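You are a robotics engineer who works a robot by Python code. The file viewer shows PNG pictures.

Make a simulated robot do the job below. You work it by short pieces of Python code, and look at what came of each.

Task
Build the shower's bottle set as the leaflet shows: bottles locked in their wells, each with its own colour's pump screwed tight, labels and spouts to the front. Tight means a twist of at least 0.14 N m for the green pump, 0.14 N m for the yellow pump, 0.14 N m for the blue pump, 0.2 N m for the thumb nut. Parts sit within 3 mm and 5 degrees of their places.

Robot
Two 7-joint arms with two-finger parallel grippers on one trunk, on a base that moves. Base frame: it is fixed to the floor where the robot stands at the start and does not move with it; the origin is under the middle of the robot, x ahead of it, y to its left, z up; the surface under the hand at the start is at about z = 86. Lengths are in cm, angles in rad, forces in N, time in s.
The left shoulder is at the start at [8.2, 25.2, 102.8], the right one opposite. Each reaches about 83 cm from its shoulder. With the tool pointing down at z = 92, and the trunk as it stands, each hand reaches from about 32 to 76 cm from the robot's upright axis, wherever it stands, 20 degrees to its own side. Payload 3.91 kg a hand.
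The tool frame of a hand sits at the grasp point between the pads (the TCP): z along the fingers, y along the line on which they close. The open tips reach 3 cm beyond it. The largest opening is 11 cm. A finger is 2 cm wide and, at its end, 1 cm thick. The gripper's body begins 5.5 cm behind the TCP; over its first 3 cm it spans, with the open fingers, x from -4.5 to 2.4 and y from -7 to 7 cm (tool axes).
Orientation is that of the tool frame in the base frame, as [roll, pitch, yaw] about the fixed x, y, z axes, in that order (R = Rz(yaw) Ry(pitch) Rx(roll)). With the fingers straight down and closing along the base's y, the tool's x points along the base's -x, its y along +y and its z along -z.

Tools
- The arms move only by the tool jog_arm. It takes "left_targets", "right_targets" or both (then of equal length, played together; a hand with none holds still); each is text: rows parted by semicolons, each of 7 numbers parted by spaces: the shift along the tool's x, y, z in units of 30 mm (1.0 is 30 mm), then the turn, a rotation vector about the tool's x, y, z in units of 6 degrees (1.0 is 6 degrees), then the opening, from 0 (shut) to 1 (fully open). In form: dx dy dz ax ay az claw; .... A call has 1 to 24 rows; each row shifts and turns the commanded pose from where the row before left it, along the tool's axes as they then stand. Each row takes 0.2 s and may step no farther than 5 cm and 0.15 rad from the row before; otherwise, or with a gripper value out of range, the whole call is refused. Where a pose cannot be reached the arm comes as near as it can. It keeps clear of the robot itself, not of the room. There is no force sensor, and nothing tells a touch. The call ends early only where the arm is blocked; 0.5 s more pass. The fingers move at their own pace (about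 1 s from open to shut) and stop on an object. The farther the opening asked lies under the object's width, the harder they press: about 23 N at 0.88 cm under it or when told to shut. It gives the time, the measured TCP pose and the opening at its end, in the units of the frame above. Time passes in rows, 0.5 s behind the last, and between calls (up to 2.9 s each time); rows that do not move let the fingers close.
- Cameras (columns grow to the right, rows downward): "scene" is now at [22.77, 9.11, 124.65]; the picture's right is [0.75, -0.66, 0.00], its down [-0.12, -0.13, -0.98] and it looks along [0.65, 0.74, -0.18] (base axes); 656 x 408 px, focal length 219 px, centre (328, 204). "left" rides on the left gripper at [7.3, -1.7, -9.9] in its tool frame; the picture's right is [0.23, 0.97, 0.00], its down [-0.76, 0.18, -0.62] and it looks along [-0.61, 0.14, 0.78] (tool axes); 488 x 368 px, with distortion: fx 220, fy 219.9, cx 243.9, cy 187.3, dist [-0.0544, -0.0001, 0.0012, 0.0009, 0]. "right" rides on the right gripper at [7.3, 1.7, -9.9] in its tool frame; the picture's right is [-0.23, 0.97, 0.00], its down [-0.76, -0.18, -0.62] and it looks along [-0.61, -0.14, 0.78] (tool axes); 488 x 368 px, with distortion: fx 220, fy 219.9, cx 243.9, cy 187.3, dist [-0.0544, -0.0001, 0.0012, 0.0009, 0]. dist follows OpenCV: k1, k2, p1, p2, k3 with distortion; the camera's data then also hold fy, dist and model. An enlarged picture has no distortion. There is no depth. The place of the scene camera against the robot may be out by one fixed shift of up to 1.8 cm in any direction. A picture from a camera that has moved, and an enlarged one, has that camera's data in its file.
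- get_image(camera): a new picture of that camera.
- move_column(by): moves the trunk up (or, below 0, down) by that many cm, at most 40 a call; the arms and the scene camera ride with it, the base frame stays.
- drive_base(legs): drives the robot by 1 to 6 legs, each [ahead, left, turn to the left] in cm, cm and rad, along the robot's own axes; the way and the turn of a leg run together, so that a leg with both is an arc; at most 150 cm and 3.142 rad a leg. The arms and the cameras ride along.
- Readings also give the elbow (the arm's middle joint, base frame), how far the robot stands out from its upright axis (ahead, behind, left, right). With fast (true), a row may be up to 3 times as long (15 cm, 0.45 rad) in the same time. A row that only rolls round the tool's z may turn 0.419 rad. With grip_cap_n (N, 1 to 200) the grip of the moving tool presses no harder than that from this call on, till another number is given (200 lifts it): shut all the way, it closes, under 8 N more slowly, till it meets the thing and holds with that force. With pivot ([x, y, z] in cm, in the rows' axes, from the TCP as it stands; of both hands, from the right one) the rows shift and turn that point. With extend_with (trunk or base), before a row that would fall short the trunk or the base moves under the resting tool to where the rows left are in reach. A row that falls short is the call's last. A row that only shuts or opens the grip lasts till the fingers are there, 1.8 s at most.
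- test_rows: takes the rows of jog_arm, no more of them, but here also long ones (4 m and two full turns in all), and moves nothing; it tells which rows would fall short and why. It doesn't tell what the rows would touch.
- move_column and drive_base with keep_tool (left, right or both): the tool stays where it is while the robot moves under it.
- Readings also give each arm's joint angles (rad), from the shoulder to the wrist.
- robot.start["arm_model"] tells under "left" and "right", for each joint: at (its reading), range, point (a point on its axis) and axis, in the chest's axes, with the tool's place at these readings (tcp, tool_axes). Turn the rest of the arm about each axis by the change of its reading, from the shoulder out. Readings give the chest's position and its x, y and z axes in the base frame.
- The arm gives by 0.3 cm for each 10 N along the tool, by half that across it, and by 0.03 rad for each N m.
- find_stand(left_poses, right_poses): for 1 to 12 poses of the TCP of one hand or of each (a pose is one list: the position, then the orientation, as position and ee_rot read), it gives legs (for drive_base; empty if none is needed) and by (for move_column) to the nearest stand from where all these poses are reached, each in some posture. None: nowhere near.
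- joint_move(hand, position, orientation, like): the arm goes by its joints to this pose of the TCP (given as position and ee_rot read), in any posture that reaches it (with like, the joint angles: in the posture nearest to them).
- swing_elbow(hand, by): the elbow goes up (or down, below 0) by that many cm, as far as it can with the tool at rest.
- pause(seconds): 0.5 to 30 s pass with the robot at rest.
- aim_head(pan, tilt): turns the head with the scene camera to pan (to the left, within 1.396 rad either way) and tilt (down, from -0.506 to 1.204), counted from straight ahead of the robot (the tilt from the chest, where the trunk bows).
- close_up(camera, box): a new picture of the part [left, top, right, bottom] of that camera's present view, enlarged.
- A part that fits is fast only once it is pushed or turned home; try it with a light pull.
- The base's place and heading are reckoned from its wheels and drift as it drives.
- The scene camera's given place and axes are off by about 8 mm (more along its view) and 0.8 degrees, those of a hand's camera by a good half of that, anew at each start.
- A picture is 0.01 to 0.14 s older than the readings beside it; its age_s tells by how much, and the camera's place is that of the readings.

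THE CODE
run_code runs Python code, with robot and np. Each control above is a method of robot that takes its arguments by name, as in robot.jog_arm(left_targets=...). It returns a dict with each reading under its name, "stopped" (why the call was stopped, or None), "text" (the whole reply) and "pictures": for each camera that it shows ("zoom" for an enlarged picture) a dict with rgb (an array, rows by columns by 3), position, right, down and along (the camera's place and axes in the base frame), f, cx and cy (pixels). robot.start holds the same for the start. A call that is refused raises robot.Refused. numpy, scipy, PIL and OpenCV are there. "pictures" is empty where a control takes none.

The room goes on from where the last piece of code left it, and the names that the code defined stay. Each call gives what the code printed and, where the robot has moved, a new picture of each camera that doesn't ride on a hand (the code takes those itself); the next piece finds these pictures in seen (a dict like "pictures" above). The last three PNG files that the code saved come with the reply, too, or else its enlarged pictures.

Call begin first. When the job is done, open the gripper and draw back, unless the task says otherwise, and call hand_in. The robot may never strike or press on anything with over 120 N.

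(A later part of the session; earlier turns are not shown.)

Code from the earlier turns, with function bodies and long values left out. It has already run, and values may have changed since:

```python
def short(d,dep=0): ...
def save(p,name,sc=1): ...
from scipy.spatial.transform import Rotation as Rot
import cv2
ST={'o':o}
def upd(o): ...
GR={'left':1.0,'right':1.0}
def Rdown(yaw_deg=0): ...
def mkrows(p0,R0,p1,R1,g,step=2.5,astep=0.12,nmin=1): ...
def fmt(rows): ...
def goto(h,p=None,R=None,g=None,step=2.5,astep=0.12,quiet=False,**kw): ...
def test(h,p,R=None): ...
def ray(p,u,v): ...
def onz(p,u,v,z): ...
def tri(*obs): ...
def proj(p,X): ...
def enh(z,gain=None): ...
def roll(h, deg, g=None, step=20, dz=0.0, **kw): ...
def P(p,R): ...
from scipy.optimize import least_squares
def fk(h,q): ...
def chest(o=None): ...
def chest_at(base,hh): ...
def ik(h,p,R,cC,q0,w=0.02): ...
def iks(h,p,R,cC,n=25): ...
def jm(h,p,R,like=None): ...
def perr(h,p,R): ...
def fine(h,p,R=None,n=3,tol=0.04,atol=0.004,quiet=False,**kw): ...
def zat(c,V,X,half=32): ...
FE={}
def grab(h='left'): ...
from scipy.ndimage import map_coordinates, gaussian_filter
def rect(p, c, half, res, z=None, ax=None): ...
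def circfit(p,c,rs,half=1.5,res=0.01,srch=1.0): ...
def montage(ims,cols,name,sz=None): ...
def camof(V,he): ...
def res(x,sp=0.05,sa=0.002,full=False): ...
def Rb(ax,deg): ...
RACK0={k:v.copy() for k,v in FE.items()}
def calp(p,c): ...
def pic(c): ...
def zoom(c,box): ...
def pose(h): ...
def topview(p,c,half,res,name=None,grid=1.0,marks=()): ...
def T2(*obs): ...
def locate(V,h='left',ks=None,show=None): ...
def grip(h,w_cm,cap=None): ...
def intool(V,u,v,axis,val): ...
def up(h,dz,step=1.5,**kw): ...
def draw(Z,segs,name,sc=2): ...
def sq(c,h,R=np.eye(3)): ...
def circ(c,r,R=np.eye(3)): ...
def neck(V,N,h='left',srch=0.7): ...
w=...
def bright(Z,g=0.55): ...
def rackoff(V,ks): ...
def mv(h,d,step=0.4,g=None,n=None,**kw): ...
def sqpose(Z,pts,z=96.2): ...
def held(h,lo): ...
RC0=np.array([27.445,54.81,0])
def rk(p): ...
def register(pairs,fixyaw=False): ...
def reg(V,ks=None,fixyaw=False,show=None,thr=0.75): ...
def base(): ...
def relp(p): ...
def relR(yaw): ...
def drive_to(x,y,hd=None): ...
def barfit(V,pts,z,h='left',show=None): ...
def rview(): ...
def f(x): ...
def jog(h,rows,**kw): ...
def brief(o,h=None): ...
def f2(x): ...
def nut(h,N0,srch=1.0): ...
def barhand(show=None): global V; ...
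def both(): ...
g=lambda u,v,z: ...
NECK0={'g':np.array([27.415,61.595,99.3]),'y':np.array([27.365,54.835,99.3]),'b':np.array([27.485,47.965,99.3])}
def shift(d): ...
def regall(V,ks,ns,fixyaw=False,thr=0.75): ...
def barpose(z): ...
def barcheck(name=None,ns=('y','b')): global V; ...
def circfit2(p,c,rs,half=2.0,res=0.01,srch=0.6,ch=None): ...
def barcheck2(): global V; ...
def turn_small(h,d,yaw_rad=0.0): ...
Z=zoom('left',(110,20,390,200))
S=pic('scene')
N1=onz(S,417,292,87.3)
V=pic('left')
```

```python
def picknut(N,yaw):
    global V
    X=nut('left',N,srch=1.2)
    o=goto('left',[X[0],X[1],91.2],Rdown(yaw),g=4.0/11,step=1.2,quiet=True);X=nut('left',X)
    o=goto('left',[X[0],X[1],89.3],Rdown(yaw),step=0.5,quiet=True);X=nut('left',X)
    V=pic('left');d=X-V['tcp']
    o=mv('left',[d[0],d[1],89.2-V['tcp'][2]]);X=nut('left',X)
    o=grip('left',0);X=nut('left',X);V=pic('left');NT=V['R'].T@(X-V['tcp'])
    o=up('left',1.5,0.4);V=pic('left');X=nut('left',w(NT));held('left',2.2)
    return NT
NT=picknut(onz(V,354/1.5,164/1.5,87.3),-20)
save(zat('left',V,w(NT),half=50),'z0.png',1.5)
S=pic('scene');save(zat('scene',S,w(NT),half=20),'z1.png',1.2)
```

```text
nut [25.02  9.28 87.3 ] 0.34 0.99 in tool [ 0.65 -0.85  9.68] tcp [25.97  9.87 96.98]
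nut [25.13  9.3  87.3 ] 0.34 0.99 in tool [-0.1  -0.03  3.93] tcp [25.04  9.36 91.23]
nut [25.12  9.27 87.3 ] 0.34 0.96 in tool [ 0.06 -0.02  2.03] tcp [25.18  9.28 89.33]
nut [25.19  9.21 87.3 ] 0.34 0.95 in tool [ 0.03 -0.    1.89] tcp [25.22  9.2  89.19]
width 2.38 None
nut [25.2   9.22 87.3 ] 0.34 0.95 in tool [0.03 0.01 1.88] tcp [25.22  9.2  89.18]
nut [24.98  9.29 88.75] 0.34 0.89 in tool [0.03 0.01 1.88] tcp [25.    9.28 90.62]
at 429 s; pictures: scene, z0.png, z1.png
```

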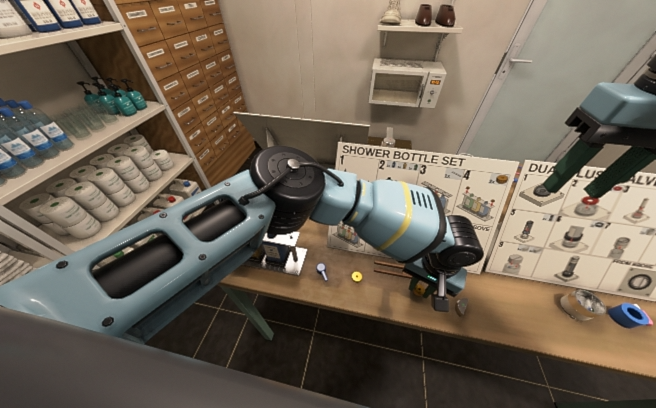

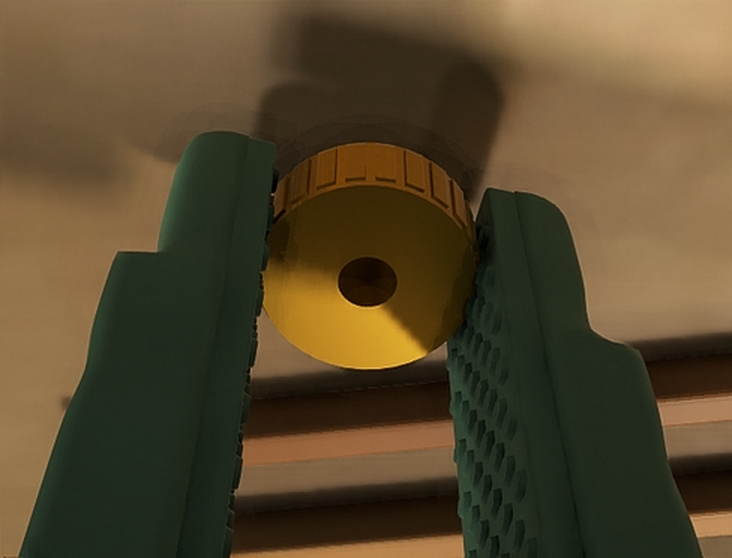

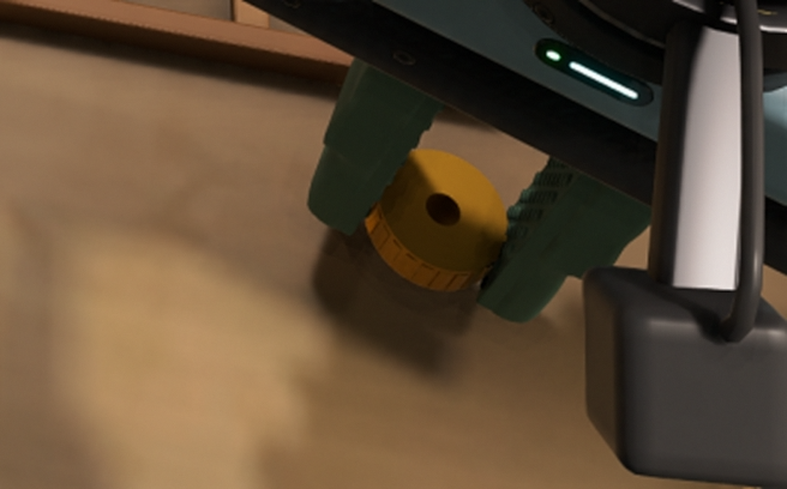

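```python
o=goto('left',[25,14,106],step=2,quiet=True);held('left',2.2)
o=goto('left',[27.5,50,106],Rdown(40),step=2.5,quiet=True);held('left',2.2)
T=FE['t2']
o=goto('left',[T[0],T[1],104.6],Rdown(110),step=2);held('left',2.2)
def stud(k):
    global V
    V=pic('left');Z=zat('left',V,FE[k],half=32)
    X,r,sc,im=circfit(Z,FE[k],np.arange(0.18,0.22,0.01),half=1.2,srch=0.6)
    print(k,X.round(2),round(r,2),round(sc,2),'in tool',(V['R'].T@(X-V['tcp'])).round(2),'tilt',Rot.from_matrix(V['R']@Rdown(0).T).as_euler('ZYX')[1:].round(4));return X,im
X,im=stud('t2');save(im,'m.png',1.5)
Xn=neck(V,rk(NECK0['g']));print(X-Xn);nut('left',w(NT))
save(zat('left',V,w([1,0,4]),half=70),'z0.png',1.5)
```

```text
left [27.94, 65.67, 104.45] [-3.14, 0.008, -1.225] w 2.38 q [2.084, 1.251, -2.107, 1.887, 1.628, -1.379, 2.517]
t2 [27.76 65.5  98.84] 0.19 0.55 in tool [0.03 0.31 5.63] tilt [-0.0077 -0.0006]
neck [27.75 60.56 99.3 ] 0.96 0.84 in tool [4.67 1.99 5.14]
[ 0.0065575   4.93686415 -0.45818958]
nut [ 28.05  65.57 102.6 ] 0.34 0.34 in tool [0.03 0.01 1.88] tcp [ 28.05  65.59 104.48]
at 437 s; pictures: scene, m.png, z0.png
```

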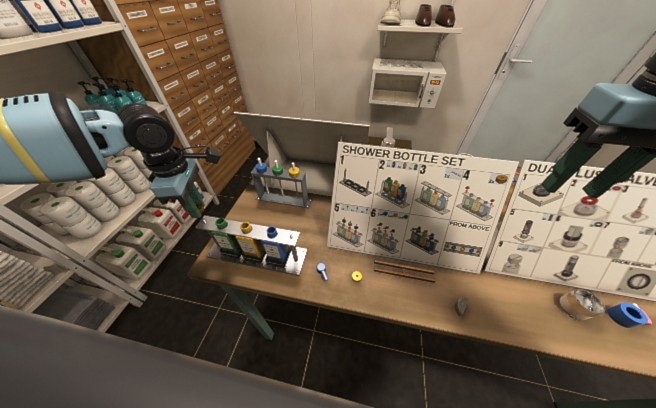

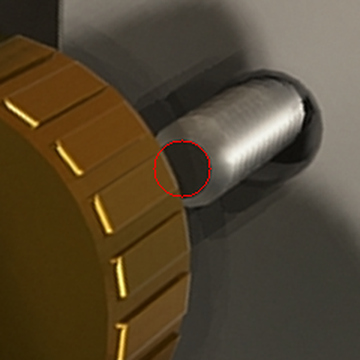

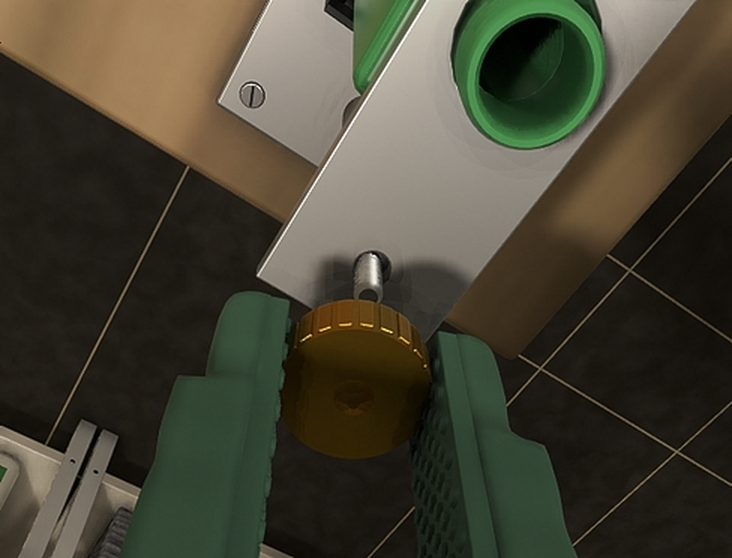

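```python
D2=np.array([0.02,4.97,-0.46])
def target2():
    global V
    V=pic('left');return neck(V,rk(NECK0['g']))+D2
def center_on(tf,z,R,n=3,tol=0.035,off=None):
    for i in range(n):
        T=tf();P_=w(off);e=T-P_;print('  err',e[:2].round(3),'tcp z',V['tcp'][2].round(2),'tilt',Rot.from_matrix(V['R']@R.T).as_rotvec().round(4))
        if np.linalg.norm(e[:2])<tol and abs(V['tcp'][2]-z)<0.2: return
        goto('left',[V['tcp'][0]+e[0],V['tcp'][1]+e[1],z],R,step=0.8,quiet=True)
    T=tf();P_=w(off);e=T-P_;print('  err',e[:2].round(3),'tcp z',V['tcp'][2].round(2))
NB_=NT+[0,0,1.3]
center_on(target2,102.35,Rdown(110),off=NB_)
for i in range(3):
    o=mv('left',[0,0,-0.22]);T=target2();print((T-w(NB_)).round(2),V['tcp'].round(2))
nut('left',w(NT))
save(zat('left',V,w([1,0,3]),half=50),'z0.png',1.5)
S=pic('scene');save(zat('scene',S,w(NT),half=20),'z1.png',1.2)
```

```text
neck [27.75 60.56 99.3 ] 0.96 0.84 in tool [4.67 1.99 5.14]
  err [-0.266 -0.048] tcp z 104.48 tilt [ 0.0075  0.0021 -0.0018]
neck [27.64 60.58 99.3 ] 0.96 0.83 in tool [4.62 1.71 2.99]
  err [-0.021  0.076] tcp z 102.29 tilt [-0.001   0.0009 -0.0034]
neck [27.62 60.63 99.3 ] 0.96 0.84 in tool [4.71 1.76 3.09]
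  err [ 0.001 -0.027] tcp z 102.38 tilt [-0.0012  0.      0.005 ]
neck [27.68 60.51 99.3 ] 0.95 0.83 in tool [4.76 1.66 2.8 ]
[ 0.12 -0.03 -0.07] [ 27.58  65.55 102.09]
neck [27.63 60.71 99.3 ] 0.97 0.84 in tool [4.7  1.78 2.74]
[-0.01 -0.02 -0.01] [ 27.66  65.74 102.03]
neck [27.68 60.5  99.3 ] 0.96 0.85 in tool [4.74 1.73 2.5 ]
[ 0.05 -0.04  0.23] [ 27.66  65.55 101.79]
nut [27.66 65.52 99.91] 0.34 0.38 in tool [0.03 0.01 1.88] tcp [ 27.66  65.55 101.79]
at 440 s; pictures: scene, z0.png, z1.png
```

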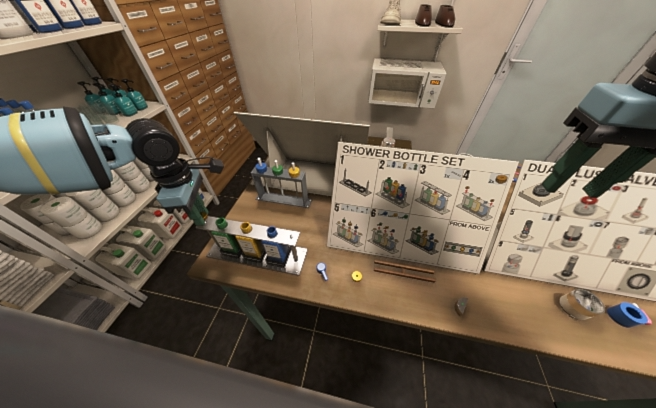

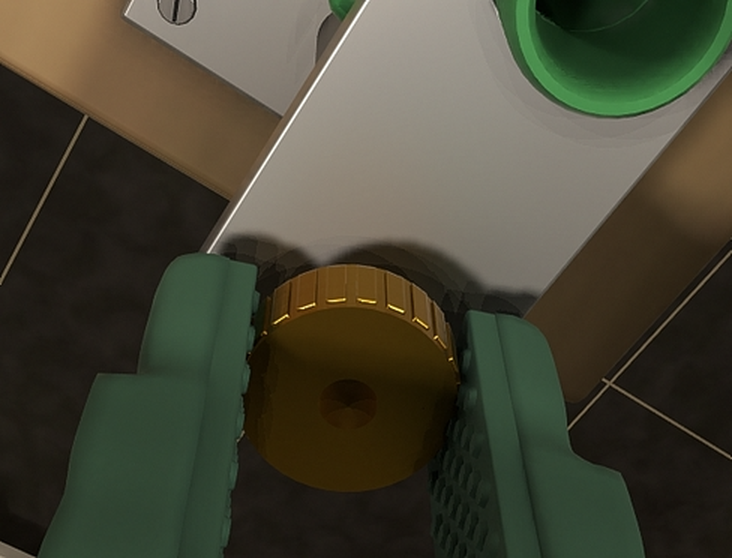

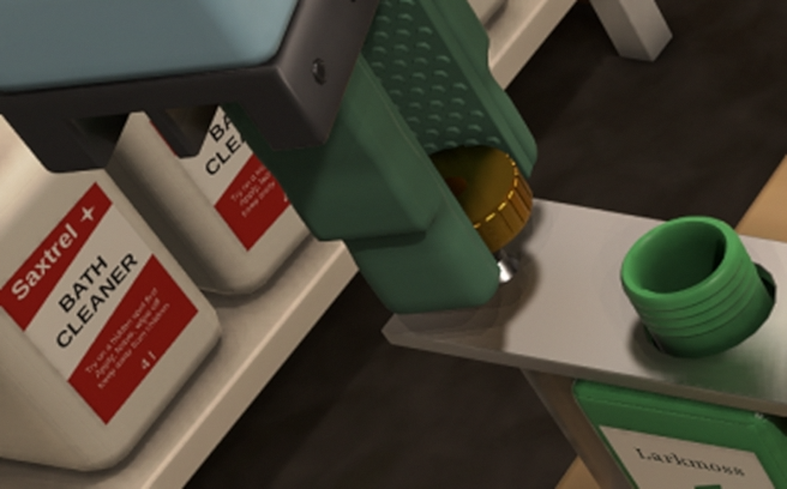

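```python
def zest(h='left'):
    o=ST['o'];c,C=chest();pp,RR,_=fk(h,o[h+'_joint angles']);V_=pic(h)
    return np.array([o[h+'_position'][2],V_['tcp'][2],(c+C@pp)[2]]).round(2)
print(zest())
for i in range(2):
    o=mv('left',[0,0,-0.2]);T=target2();print((T-w(NB_)).round(2),zest())
nut('left',w(NT))
S=pic('scene');save(zat('scene',S,w(NT),half=20),'z1.png',1.2)
```

```text
[101.83 101.79 101.93]
neck [27.65 60.56 99.3 ] 0.96 0.86 in tool [4.82 1.73 2.18]
[ 0.07 -0.11  0.54] [101.47 101.48 101.57]
neck [27.73 60.63 99.3 ] 0.97 0.86 in tool [4.79 1.75 2.18]
[ 0.03 -0.09  0.54] [101.45 101.48 101.27]
nut [27.73 65.69 99.6 ] 0.34 0.42 in tool [0.04 0.01 1.88] tcp [ 27.73  65.73 101.48]
at 441 s; pictures: scene, z1.png
```

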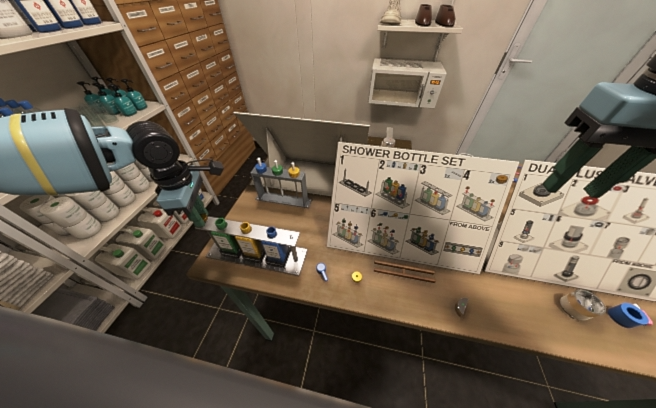

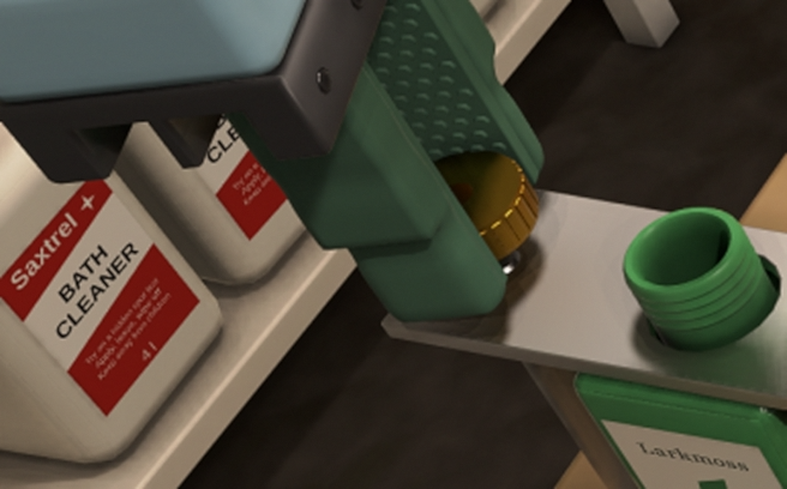

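```python
def yawof(V): return np.degrees(Rot.from_matrix(V['R']@Rdown(0).T).as_euler('ZYX')[0])
o=mv('left',[0,0,-0.12]);print(zest())
V=pic('left');y0=yawof(V);q70=ST['o']['left_joint angles'][6]
for i in range(5):
    o=roll('left',60,dz=0.02);V=pic('left')
    print(i,zest(),V['tcp'][:2].round(2),'lag deg',round((yawof(V)-(y0-60*(i+1))+180)%360-180,2),'q7',o['left_joint angles'][6],'w',o['left_grip_width'])
nut('left',w(NT))
save(zat('left',V,w([1,0,3]),half=50),'z0.png',1.5)
S=pic('scene');save(zat('scene',S,w(NT),half=20),'z1.png',1.2)
```

```text
[101.32 101.27 101.1 ]
0 [101.2  101.3  101.14] [27.7 65.7] lag deg -0.06 q7 1.477 w 2.38
1 [101.33 101.21 101.21] [27.79 65.56] lag deg -0.37 q7 0.426 w 2.38
2 [101.19 101.17 101.16] [27.59 65.37] lag deg -0.32 q7 -0.621 w 2.38
3 [101.24 101.26 101.1 ] [27.46 65.52] lag deg -0.22 q7 -1.67 w 2.38
4 [101.15 101.13 101.1 ] [27.57 65.48] lag deg -0.23 q7 -2.716 w 2.38
nut [27.59 65.44 99.25] 0.34 0.74 in tool [0.03 0.02 1.88] tcp [ 27.57  65.48 101.13]
at 447 s; pictures: scene, z0.png, z1.png
```

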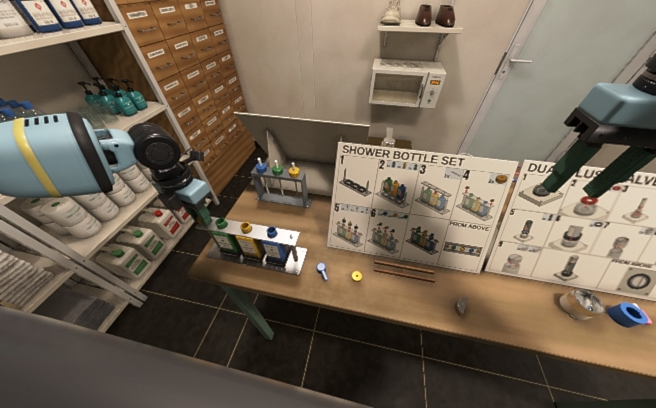

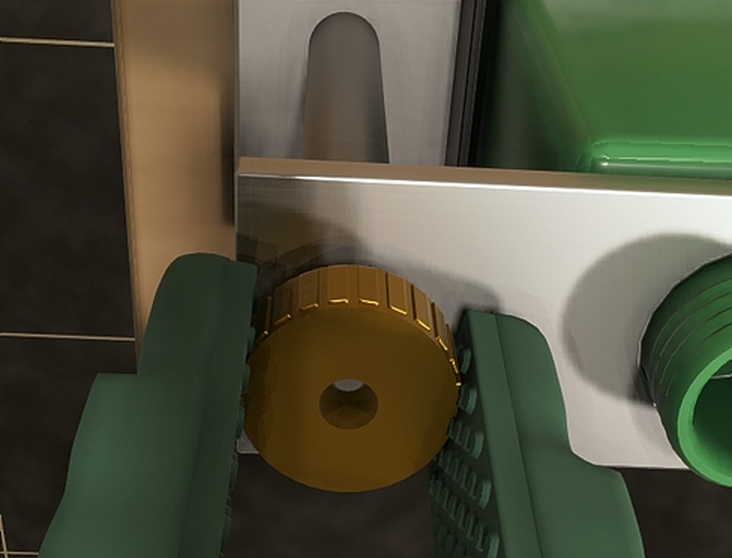

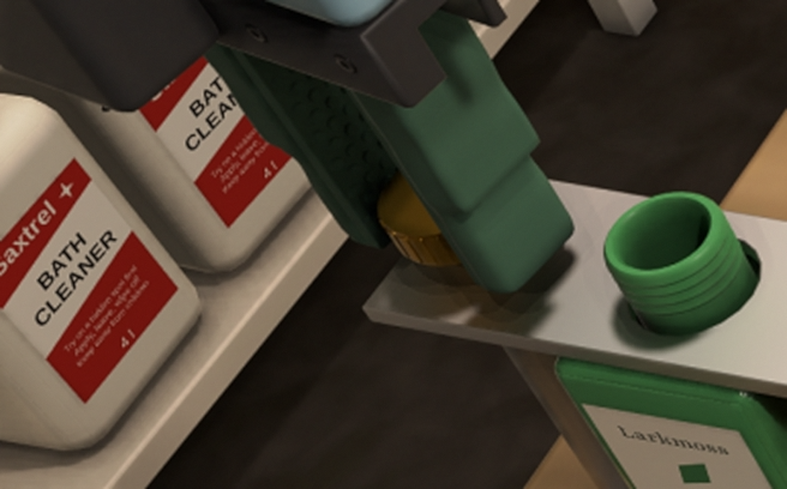

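```python
def nutz(k,ref=None,z0=99.2):
    # nut top height, given that its axis is the stud's; the neck beside it fixes the frame
    global V
    V=pic('left');N=rk(RACK0[k]);N[2]=z0
    Z=zat('left',V,N,half=36)
    X,r,sc,im=circfit2(Z,N,np.arange(0.32,0.37,0.01),half=1.8,srch=0.7)
    X2,r2,sc2,im2=circfit2(Z,N,np.arange(1.2,1.28,0.01),half=1.8,srch=0.7)
    if sc2>sc: X=X2
    return X,max(sc,sc2),im2
o=grip('left',3.5);print(zest())
X,sc,im=nutz('t2');print(X,sc,V['R'].T@(X-V['tcp']))
save(zat('left',V,w([1,0,3]),half=50),'z0.png',1.5)
o=roll('left',-300,step=23)
X,sc,im=nutz('t2');print(X,sc,V['R'].T@(X-V['tcp']),zest())
T=target2();c,d=V['position'],X-V['position'];t=((T-c)[:2]@d[:2])/(d[:2]@d[:2]);print('nut top',c+t*d,T)
S=pic('scene');save(zat('scene',S,w(NT),half=20),'z1.png',1.2)
```

```text
width 3.51 None
[101.   101.1  101.01]
[27.48003509 65.5458224  99.2       ] 0.7096540114609214 [-0.18688178  0.18468386  1.89900343]
[27.51003509 65.5958224  99.2       ] 0.5990035759606167 [ 0.01994156 -0.07292117  1.89850435] [101.11 101.1  101.05]
neck [27.59 60.52 99.3 ] 0.96 0.86 in tool [4.81 1.62 1.8 ]
nut top [27.58735982 65.47257245 99.42622465] [27.61347759 65.48895825 98.84      ]
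at 451 s; pictures: scene, z0.png, z1.png
```

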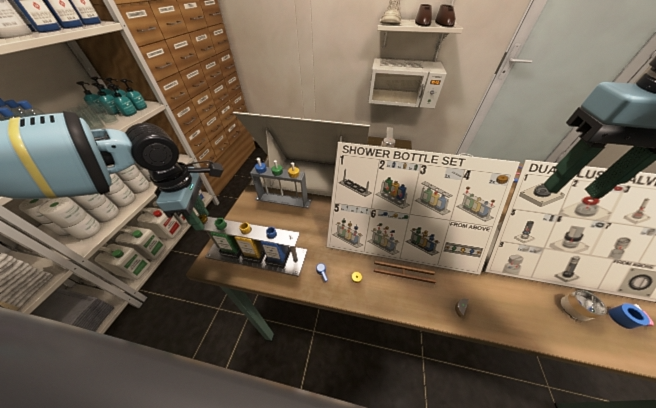

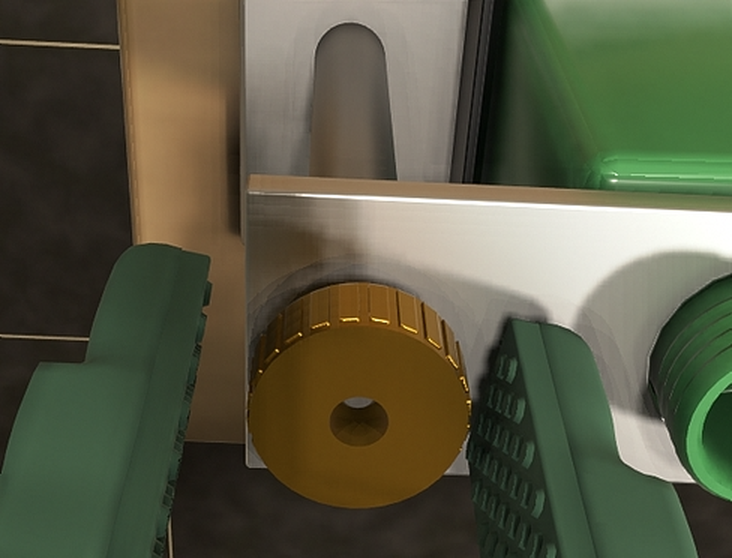

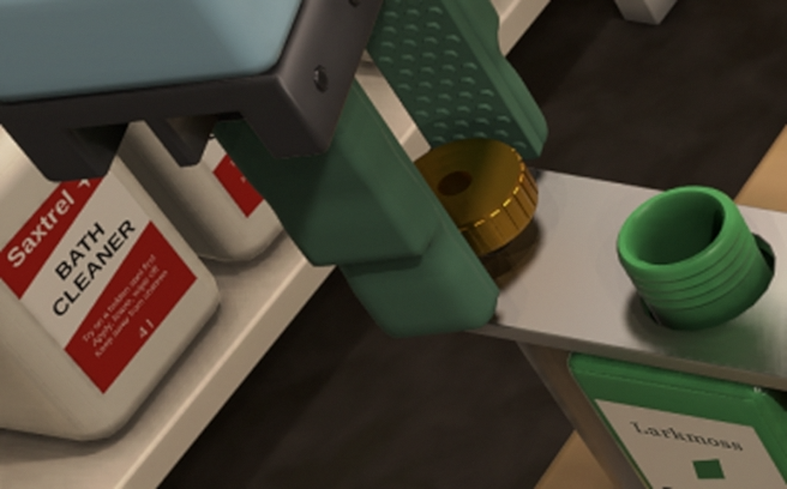

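```python
def knurl(V,ct,r,dz0,dz1,half=50,span=55):
    # unwrap the side wall facing the camera, in the tool frame; ct = top centre in tool
    Z=zat('left',V,w(np.array(ct)+[r*0.8,0,0.3]),half=half)
    th=np.radians(np.arange(-span,span,0.25)-13);zz=np.linspace(dz0,dz1,40)
    TH,ZZ=np.meshgrid(th,zz);P_=np.stack([ct[0]+r*np.cos(TH.ravel()),ct[1]+r*np.sin(TH.ravel()),ct[2]+ZZ.ravel()],1)
    uv=proj(Z,V['tcp']+P_@V['R'].T).astype(np.float32)
    return cv2.remap(Z['rgb'],uv[:,0].reshape(TH.shape),uv[:,1].reshape(TH.shape),cv2.INTER_CUBIC)
def phase(im,per):
    a=np.log(im.astype(float).mean(2)+5).mean(0);a=a-gaussian_filter(a,per*4/2);t=np.arange(len(a))*0.25;win=np.hanning(len(a))
    return a*win,t
def nut_top(tf):
    X,sc,im=nutz(CURK);T=tf();c,d=V['position'],X-V['position'];t=((T-c)[:2]@d[:2])/(d[:2]@d[:2]);return (c+t*d)[2]
def stroke(tf,steps,dz_step,name='k.png',close=True,r=1.26,ct=(0,0,1.9),band=(0.0,0.8),cap=None):
    global V
    if close: grip('left',0,cap)
    V=pic('left');y0=yawof(V);ims=[knurl(V,ct,r,*band)];tot=0
    for s_ in steps:
        o=roll('left',s_,dz=dz_step*s_/360);tot+=s_;V=pic('left');ims.append(knurl(V,ct,r,*band))
        print(tot,zest(),V['tcp'][:2].round(2),'lag',round((yawof(V)-(y0-tot)+180)%360-180,2),'q7',o['left_joint angles'][6],'w',o['left_grip_width'])
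    im=np.vstack([np.vstack([(255*(i/255.)**0.6).astype(np.uint8),np.zeros((3,i.shape[1],3),np.uint8)]) for i in ims]);save(im,name,2)
    return tot
CURK='t2'
o=roll('left',-15)
center_on(target2,101.2,Rdown(125),off=NB_,n=2,tol=0.05)
print('top',nut_top(target2))
tot=stroke(target2,[52.5]*6,0.15)
o=grip('left',3.5);o=roll('left',-tot,step=23)
print('top',nut_top(target2),zest())
```

```text
neck [27.68 60.49 99.3 ] 0.95 0.84 in tool [4.17 2.95 1.92]
  err [ 0.024 -0.095] tcp z 101.19 tilt [-0.0047  0.0008  0.008 ]
neck [27.53 60.53 99.3 ] 0.94 0.84 in tool [4.21 2.89 1.78]
  err [ 0.063 -0.093] tcp z 101.06 tilt [-0.0044 -0.0001  0.    ]
neck [27.64 60.52 99.3 ] 0.95 0.84 in tool [4.06 2.84 1.93]
  err [0.002 0.042] tcp z 101.27
neck [27.64 60.52 99.3 ] 0.95 0.84 in tool [4.06 2.84 1.93]
top 99.46647104913848
width 2.39 None
52.5 [101.25 101.14 101.11] [27.55 65.51] lag -0.1 q7 1.878 w 2.39
105.0 [101.23 101.24 101.2 ] [27.49 65.58] lag -0.2 q7 0.953 w 2.39
157.5 [101.21 101.17 101.15] [27.65 65.39] lag -0.3 q7 0.037 w 2.39
210.0 [101.25 101.1  101.12] [27.59 65.49] lag -0.38 q7 -0.88 w 2.39
262.5 [101.23 101.16 101.18] [27.64 65.48] lag -0.29 q7 -1.794 w 2.39
315.0 [101.22 101.09 101.07] [27.57 65.48] lag -0.21 q7 -2.71 w 2.39
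width 3.5 None
neck [27.52 60.5  99.3 ] 0.95 0.83 in tool [3.95 2.9  1.75]
top 99.38888163504122 [100.91 101.07 101.14]
at 463 s; pictures: scene, k.png
```

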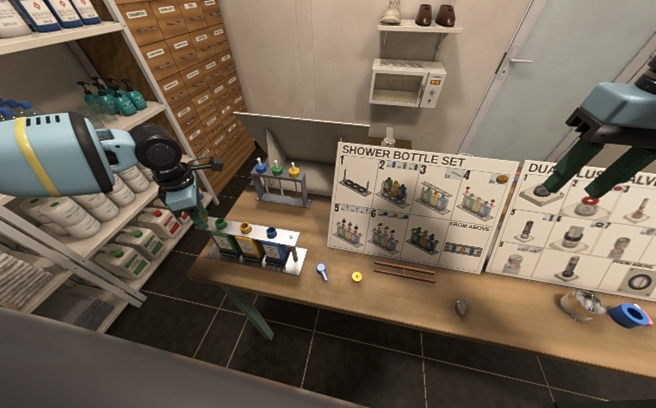

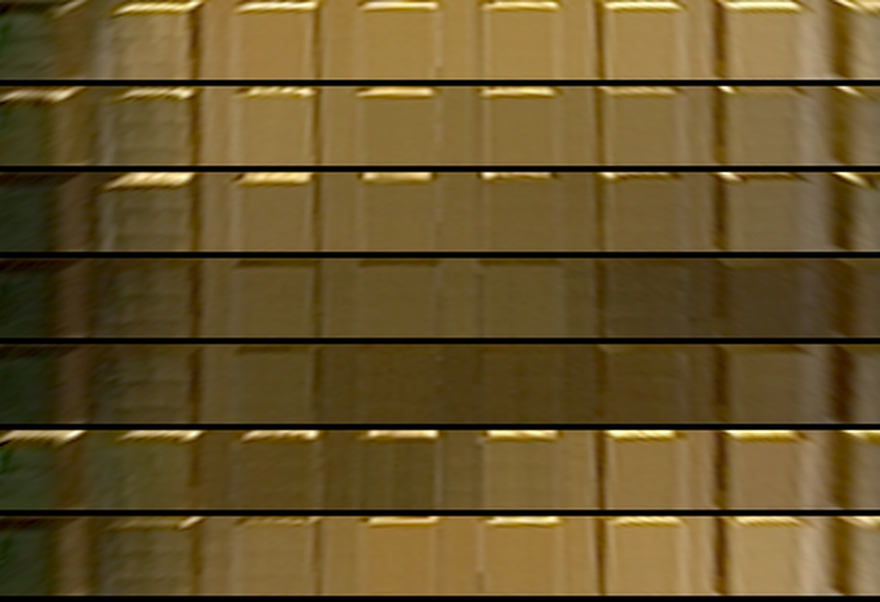

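```python
def prof(im):
    a=np.log(im.astype(float).mean(2)+5)[12:].mean(0);g=np.abs(np.gradient(gaussian_filter(a,1.0)));g=np.sqrt(g);g=g-gaussian_filter(g,30);g[:50]=0;g[-20:]=0;return g
def slipdeg(a,b,per=15):
    pa,pb=prof(a),prof(b);n=int(per*2);cs=[(pa*np.roll(pb,-s_)).sum() for s_ in range(-n,n+1)]
    i=int(np.argmax(cs));return (i-n)*0.25,cs[i]/np.sqrt((pa**2).sum()*(pb**2).sum())
def stroke(steps,dz_step,name='k.png',close=True,r=1.26,ct=(0,0,1.9),band=(0.0,0.8),cap=None,per=15,verbose=False):
    global V
    if close: jog('left',[[0,0,0,0,0,0,0]],**({} if cap is None else {'grip_cap_n':cap}))
    V=pic('left');y0=yawof(V);ims=[knurl(V,ct,r,*band)];tot=0;sl=[];slipped=False
    for s_ in steps:
        o=roll('left',s_,dz=dz_step*s_/360);tot+=s_;V=pic('left');ims.append(knurl(V,ct,r,*band))
        d,c=slipdeg(ims[-2],ims[-1],per);lag=round((yawof(V)-(y0-tot)+180)%360-180,2);sl.append((d,round(float(c),1),float(lag)))
        if verbose: print(tot,zest(),sl[-1],o['left_grip_width'])
        if abs(d)>1.2 or o.get('stopped'): slipped=True;break
    print('stroke',tot,sl,'z',zest().mean().round(2),'w',o['left_grip_width'],'q7',o['left_joint angles'][6])
    im=np.vstack([np.vstack([(255*(i/255.)**0.6).astype(np.uint8),np.zeros((3,i.shape[1],3),np.uint8)]) for i in ims]);save(im,name,2)
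    return tot,slipped
import io,contextlib
def quiet(f,*a,**k):
    with contextlib.redirect_stdout(io.StringIO()): return f(*a,**k)
def run_nut(tf,yaw,n):
    for i in range(n):
        top=quiet(nut_top,tf)
        quiet(center_on,tf,max(100.8,top+1.8),Rdown(yaw),off=NB_,n=2,tol=0.06)
        top=quiet(nut_top,tf);print('top',round(top,2),'tcp',V['tcp'].round(2))
        tot,slipped=stroke([52.5]*6,0.1,ct=(0,0,V['tcp'][2]-top))
        if slipped: return True
        quiet(grip,'left',3.5);roll('left',-tot,step=23)
    return False
print(run_nut(target2,125,4))
```

```text
top 99.4 tcp [ 27.67  65.53 101.28]
stroke 315.0 [(0.0, 1.0, -0.44), (0.0, 0.9, 0.04), (0.25, 0.8, 0.0), (0.25, 0.8, 0.18), (0.0, 0.8, -0.18), (0.0, 0.9, 0.03)] z 101.0 w 2.38 q7 -2.712
top 99.26 tcp [ 27.63  65.54 101.15]
stroke 315.0 [(0.0, 1.0, -0.2), (0.0, 0.9, 0.01), (0.25, 0.8, -0.03), (0.25, 0.8, -0.38), (0.25, 0.7, -0.42), (0.0, 0.9, -0.3)] z 101.05 w 2.4 q7 -2.714
top 99.17 tcp [ 27.76  65.4  101.07]
stroke 262.5 [(0.25, 0.9, -0.03), (0.0, 0.9, -0.05), (0.0, 0.8, 0.25), (-0.25, 0.8, 0.44), (-1.25, 0.7, 0.6)] z 100.92 w 2.41 q7 -1.785
True
at 492 s; pictures: scene, k.png
```

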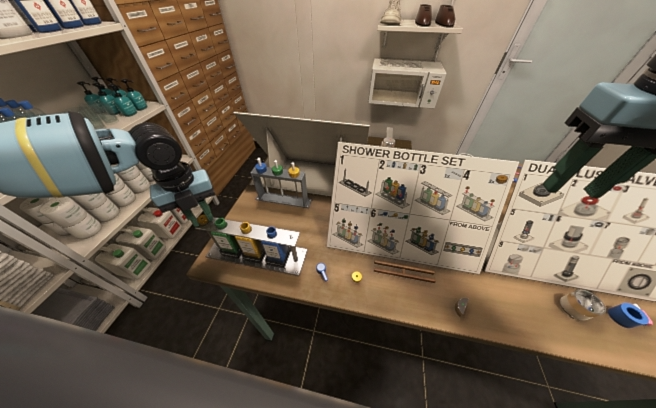

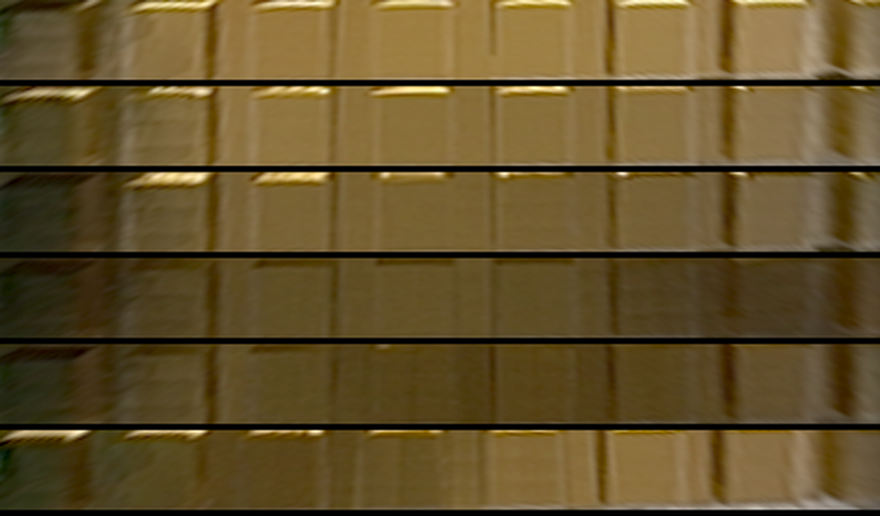

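```python
def q7avg(n=6):
    a=[];b=[]
    for i in range(n):
        o=upd(robot.pause(seconds=0.5));a.append(o['left_joint angles'][6]);b.append(np.radians(yawof(pic('left'))))
    b=np.unwrap(b);return np.mean(a),np.mean(b),np.std(a),np.std(b)
ct=(0,0,1.85);V=pic('left');y0=yawof(V);ims=[knurl(V,ct,1.26,0,0.8)]
for i in range(6):
    o=roll('left',5);V=pic('left');ims.append(knurl(V,ct,1.26,0,0.8))
    print(slipdeg(ims[-2],ims[-1]),round((yawof(V)-(y0-5*(i+1))+180)%360-180,2),o['left_joint angles'][6],o['left_grip_width'])
save(np.vstack([(255*(i/255.)**0.6).astype(np.uint8) for i in ims]),'k.png',2)
a=q7avg();print(a);Va=zoom('left',(0,0,488,368))
o=grip('left',3.5);b=q7avg();print(b);Vb=zoom('left',(0,0,488,368))
print('spring-back q7',a[0]-b[0],'yaw',a[1]-b[1],'=> N m',(a[0]-b[0])/0.03,(a[1]-b[1])/0.03)
save(Vb,'l.png',2)
```

```text
(-5.0, np.float64(0.7346653534054289)) 0.02 -1.868 2.4
(-5.25, np.float64(0.674584902835613)) -0.09 -1.962 2.4
(-5.25, np.float64(0.6796836690044384)) -0.32 -2.056 2.38
(-4.25, np.float64(0.6815048787453835)) -0.02 -2.138 2.38
(-3.75, np.float64(0.6909305347632541)) 0.36 -2.22 2.38
(-0.75, np.float64(0.7687047412805532)) 0.15 -2.309 2.37
(np.float64(-2.313), np.float64(-2.9176567315669586), np.float64(0.0), np.float64(0.00013405418651359834))
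width 3.46 None
(np.float64(-2.313), np.float64(-2.9177803140428726), np.float64(0.0), np.float64(5.364135529993267e-05))
spring-back q7 0.0 yaw 0.00012358247591404137 => N m 0.0 0.004119415863801379
at 502 s; pictures: scene, k.png, l.png
```

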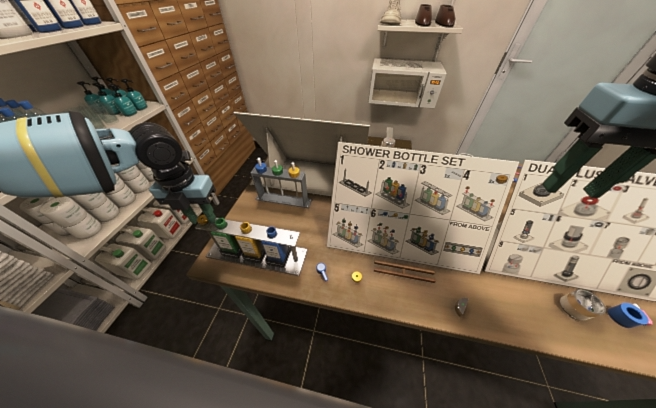

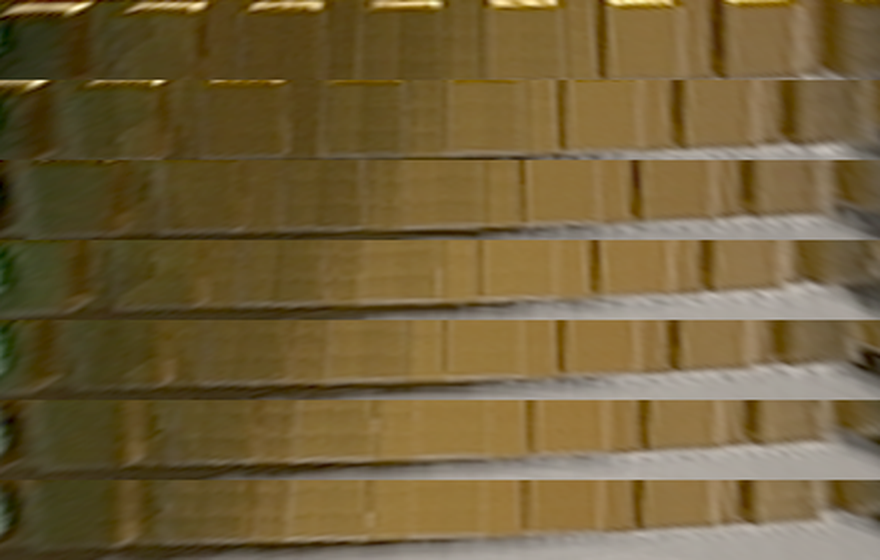

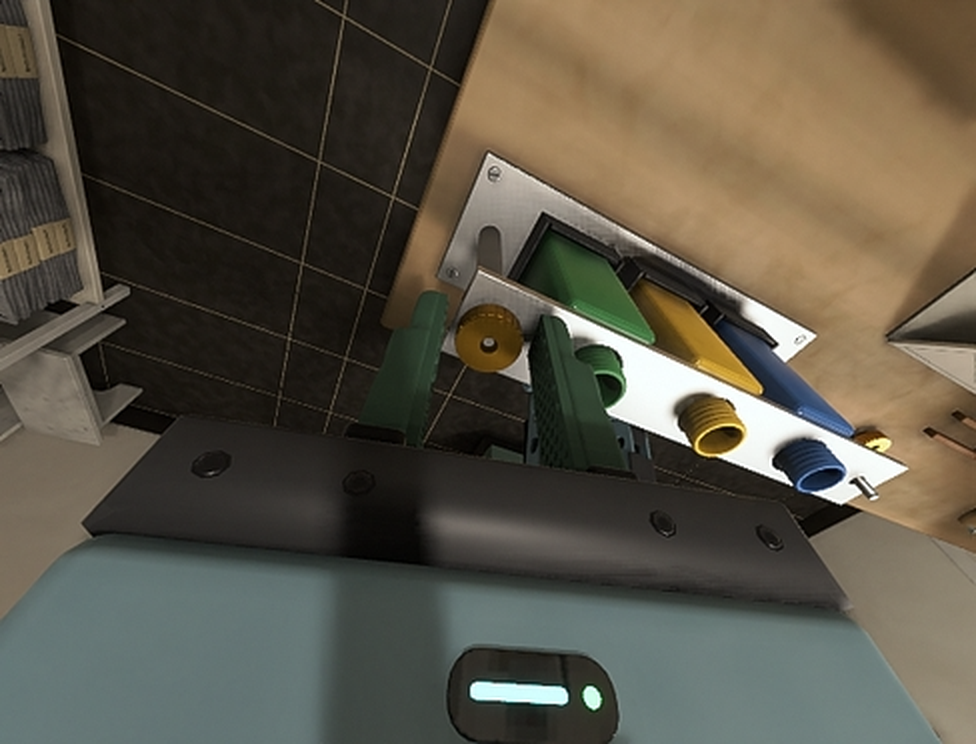

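```python
def toolflow(A,B):
    # rotation about the tool z between two whole-view zooms, from tracked corners (far and near), with a small shift allowed
    ga=cv2.cvtColor(bright(A,0.6)['rgb'],cv2.COLOR_RGB2GRAY);gb=cv2.cvtColor(bright(B,0.6)['rgb'],cv2.COLOR_RGB2GRAY)
    m=np.zeros_like(ga);m[5:140,5:-5]=255;m[140:200,5:150]=255;m[140:200,340:-5]=255
    p0=cv2.goodFeaturesToTrack(ga,300,0.01,6,mask=m);p1,st,er=cv2.calcOpticalFlowPyrLK(ga,gb,p0,None,winSize=(21,21),maxLevel=2)
    p0=p0[st[:,0]==1,0];p1=p1[st[:,0]==1,0];X=[]
    for u,v in p0:
        P_=onz(A,u,v,86.2);on=17<P_[0]<92 and P_[1]<71
        X.append(P_ if on else onz(A,u,v,0) if onz(A,u,v,0)[1]<150 else [np.nan]*3)
    X=np.array(X);k=~np.isnan(X[:,0]);X=X[k];p1=p1[k];p0=p0[k]
    def f(x):
        Y=(X-A['tcp'])@Rot.from_rotvec(x[:3]).as_matrix()+A['tcp']-x[3:]
        return np.r_[(proj(A,Y)-p1).ravel(),x[3:]/0.5]
    s_=least_squares(f,np.zeros(6),loss='soft_l1',f_scale=0.2);return s_.x.round(4),len(X),np.median(np.abs(s_.fun)).round(2)
print('closed->open',toolflow(Va,Vb))
for rep in range(2):
    o=roll('left',-30)
    for i in range(6): o=roll('left',5)
    Vc=zoom('left',(0,0,488,368));print('loaded->free',toolflow(Va,Vc),o['left_joint angles'][6])
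```

```text
closed->open (array([ 0.0003, -0.0003,  0.0004, -0.0104, -0.0073,  0.0107]), 78, np.float64(0.07))
loaded->free (array([-0.002 , -0.0009, -0.0003, -0.046 ,  0.0302,  0.0399]), 78, np.float64(0.1)) -2.314
loaded->free (array([-0.001 , -0.0012, -0.0014, -0.0081, -0.024 ,  0.0625]), 78, np.float64(0.1)) -2.314
at 511 s; pictures: scene, 1276_zoom.png, 1284_zoom.png
```

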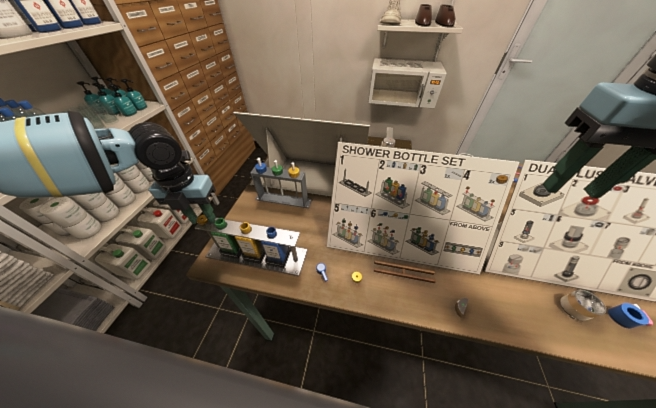

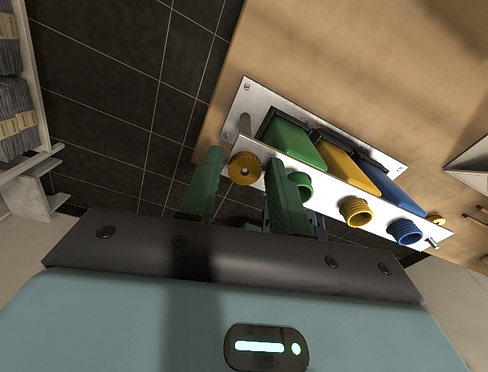

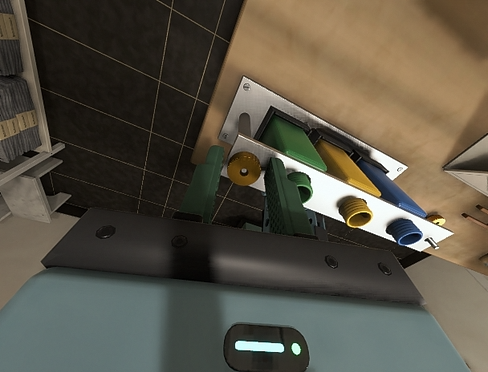

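```python
o=roll('left',-290,step=23)
quiet(center_on,target2,100.85,Rdown(120),off=NB_,n=3,tol=0.05)
top=quiet(nut_top,target2);print('top',top,V['tcp'])
save(zat('left',V,w([1,0,3]),half=50),'z0.png',1.5)
o=grip('left',0)
def nutrel():
    global V
    V=pic('left');N=w([0,0,1.9]);Z=zat('left',V,N,half=36)
    X,r,sc,im=circfit2(Z,N,np.arange(1.2,1.3,0.01),half=2.0,srch=0.6);return (V['R'].T@(X-V['tcp'])).round(3),round(r,2),round(float(sc),2)
print(nutrel(),zest())
for i in range(4):
    o=mv('left',[0,0,0.25]);print((i+1)*0.25,nutrel(),zest(),o['left_grip_width'])
o=mv('left',[0,0,-1.0],0.25);print(nutrel(),zest())
```

```text
top 99.10512279294798 [ 27.55085061  65.41711701 100.80962961]
width 2.4 None
(array([-0.142,  0.015,  1.901]), np.float64(1.26), 0.53) [100.86 100.82 100.82]
0.25 (array([-0.142,  0.015,  1.901]), np.float64(1.26), 0.53) [100.86 100.81 100.85] 2.4
0.5 (array([-0.142,  0.015,  1.901]), np.float64(1.26), 0.54) [100.86 100.82 100.79] 2.4
0.75 (array([ 0.031, -0.023,  1.9  ]), np.float64(1.24), 0.56) [100.95 101.08 100.96] 2.4
1.0 (array([ 0.185, -0.048,  1.898]), np.float64(1.22), 0.59) [101.3  101.24 101.12] 2.42
(array([ 0.207, -0.047,  1.898]), np.float64(1.22), 0.58) [101.31 101.4  101.27]
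at 520 s; pictures: scene, z0.png
```

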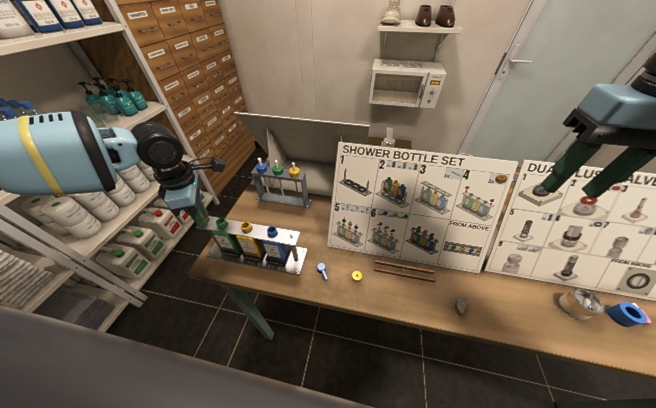

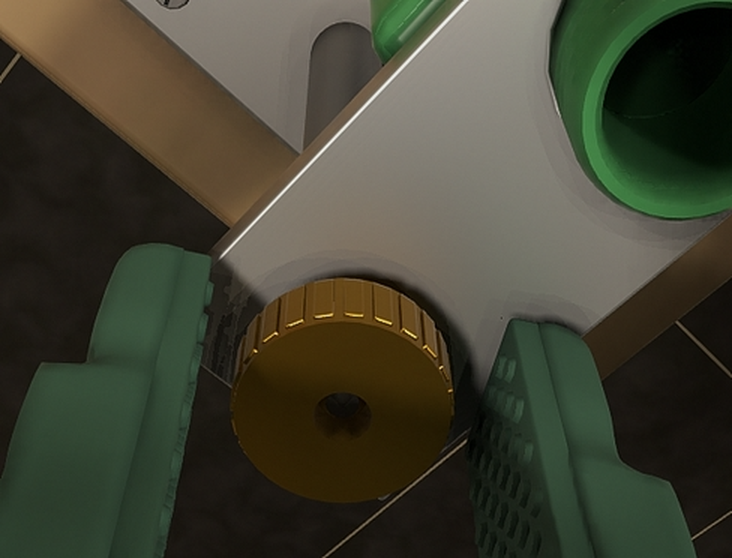

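```python
cum=0.0
for i in range(8):
    o=mv('left',[0,0,-0.15]);cum-=0.15;nr=nutrel();print(round(cum,2),nr,zest(),o['left_grip_width'])
    if nr[0][0]<-0.1:break
o=grip('left',3.5);print('open',nutrel(),zest())
c2=0
for d in [0.2]*6+[-0.2]*4:
    o=mv('left',[0,0,d]);c2+=d;print(round(c2,2),nutrel(),zest())
```

```text
-0.15 (array([ 0.207, -0.047,  1.897]), np.float64(1.22), 0.58) [101.31 101.4  101.32] 2.41
-0.3 (array([ 0.039, -0.018,  1.9  ]), np.float64(1.23), 0.57) [100.94 101.11 101.14] 2.42
-0.45 (array([ 0.039, -0.018,  1.9  ]), np.float64(1.23), 0.56) [100.94 101.11 101.12] 2.36
-0.6 (array([-0.024, -0.008,  1.9  ]), np.float64(1.24), 0.54) [101.04 101.05 101.04] 2.4
-0.75 (array([-0.159,  0.005,  1.901]), np.float64(1.25), 0.55) [100.76 100.91 100.76] 2.41
width 3.42 None
open (array([-0.263,  0.223,  1.9  ]), np.float64(1.27), 0.57) [100.76 100.52 100.6 ]
0.2 (array([-0.263,  0.223,  1.901]), np.float64(1.27), 0.57) [100.76 100.53 100.65]
0.4 (array([-0.263,  0.223,  1.901]), np.float64(1.27), 0.55) [100.76 100.52 100.65]
0.6 (array([-0.164,  0.014,  1.901]), np.float64(1.27), 0.55) [100.69 100.64 100.67]
0.8 (array([0.055, 0.015, 1.9  ]), np.float64(1.26), 0.55) [100.91 100.86 100.79]
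1.0 (array([0.153, 0.025, 1.899]), np.float64(1.24), 0.56) [100.95 100.94 101.04]
1.2 (array([0.252, 0.095, 1.898]), np.float64(1.21), 0.55) [101.23 101.23 101.21]
1.0 (array([0.088, 0.138, 1.899]), np.float64(1.24), 0.54) [100.95 101.01 100.99]
0.8 (array([-0.023,  0.05 ,  1.9  ]), np.float64(1.26), 0.53) [100.77 100.85 100.83]
0.6 (array([-0.078,  0.064,  1.9  ]), np.float64(1.28), 0.54) [100.75 100.81 100.7 ]
0.4 (array([-0.078,  0.064,  1.9  ]), np.float64(1.27), 0.54) [100.75 100.8  100.57]
at 529 s; pictures: scene, 1403_zoom.png, 1408_zoom.png, 1413_zoom.png
```

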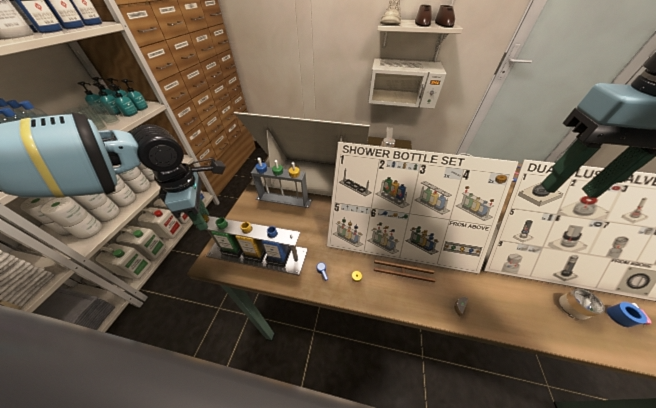

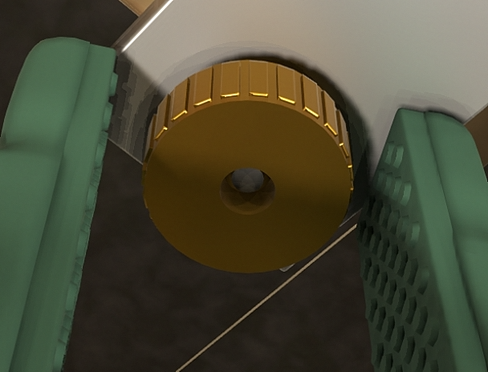

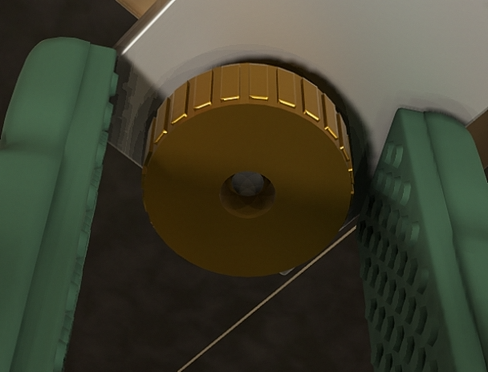

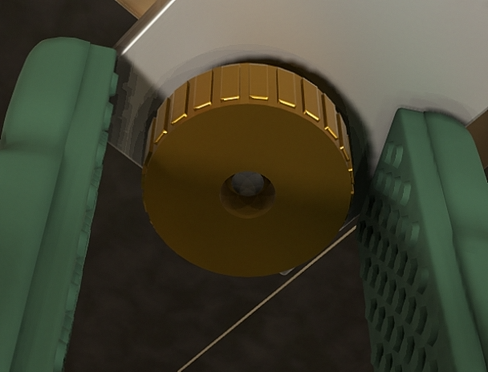

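```python
o=mv('left',[0,0,0.3]);print(nutrel(),zest())
T=target2();e=T-V['tcp'];o=mv('left',[e[0],e[1],0]);print(nutrel(),zest())
def tighten(n,step,ct,r=1.26,band=(0,0.8),per=15,keep=None,name='k.png',cap=None):
    global V
    jog('left',[[0,0,0,0,0,0,0]],**({} if cap is None else {'grip_cap_n':cap}))
    V=pic('left');y0=yawof(V);ims=[knurl(V,ct,r,*band)];Ws=[zoom('left',(0,0,488,368))]
    for i in range(n):
        o=roll('left',step);Ws.append(zoom('left',(0,0,488,368)));V=pic('left');ims.append(knurl(V,ct,r,*band));d,c=slipdeg(ims[-2],ims[-1],per)
        print((i+1)*step,'slip',d,round(float(c),1),'lag',round((yawof(V)-(y0-step*(i+1))+180)%360-180,2),'q7',o['left_joint angles'][6],'w',o['left_grip_width'],'z',zest().mean().round(2))
    save(np.vstack([(255*(i/255.)**0.6).astype(np.uint8) for i in ims]),name,1.5)
    return Ws
Ws=tighten(14,6,(0,0,2.0))
```

```text
(array([-0.078,  0.064,  1.901]), np.float64(1.28), 0.58) [100.76 100.77 100.69]
neck [27.64 60.54 99.3 ] 0.95 0.84 in tool [4.38 2.56 1.43]
(array([-0.209,  0.011,  1.902]), np.float64(1.27), 0.6) [100.7  100.65 100.72]
6 slip -5.75 0.4 lag 0.27 q7 2.616 w 2.4 z 100.66
12 slip -6.25 0.3 lag 0.02 q7 2.506 w 2.37 z 100.66
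18 slip -4.5 0.3 lag 0.47 q7 2.41 w 2.37 z 100.68
24 slip -1.5 0.7 lag 0.51 q7 2.306 w 2.36 z 100.7
30 slip -5.0 0.6 lag 0.49 q7 2.201 w 2.37 z 100.69
36 slip -6.0 0.6 lag 0.34 q7 2.091 w 2.37 z 100.7
42 slip -5.75 0.7 lag 0.22 q7 1.986 w 2.4 z 100.71
48 slip -2.75 0.8 lag 0.21 q7 1.881 w 2.4 z 100.69
54 slip -2.75 0.8 lag 0.52 q7 1.778 w 2.41 z 100.64
60 slip -5.5 0.6 lag 0.36 q7 1.672 w 2.41 z 100.66
66 slip -6.5 0.8 lag -0.19 q7 1.559 w 2.38 z 100.65
72 slip -6.0 0.6 lag 0.06 q7 1.459 w 2.37 z 100.74
78 slip -5.5 0.7 lag 0.43 q7 1.358 w 2.37 z 100.69
84 slip -6.0 0.5 lag 0.33 q7 1.253 w 2.37 z 100.69
at 538 s; pictures: scene, k.png
```

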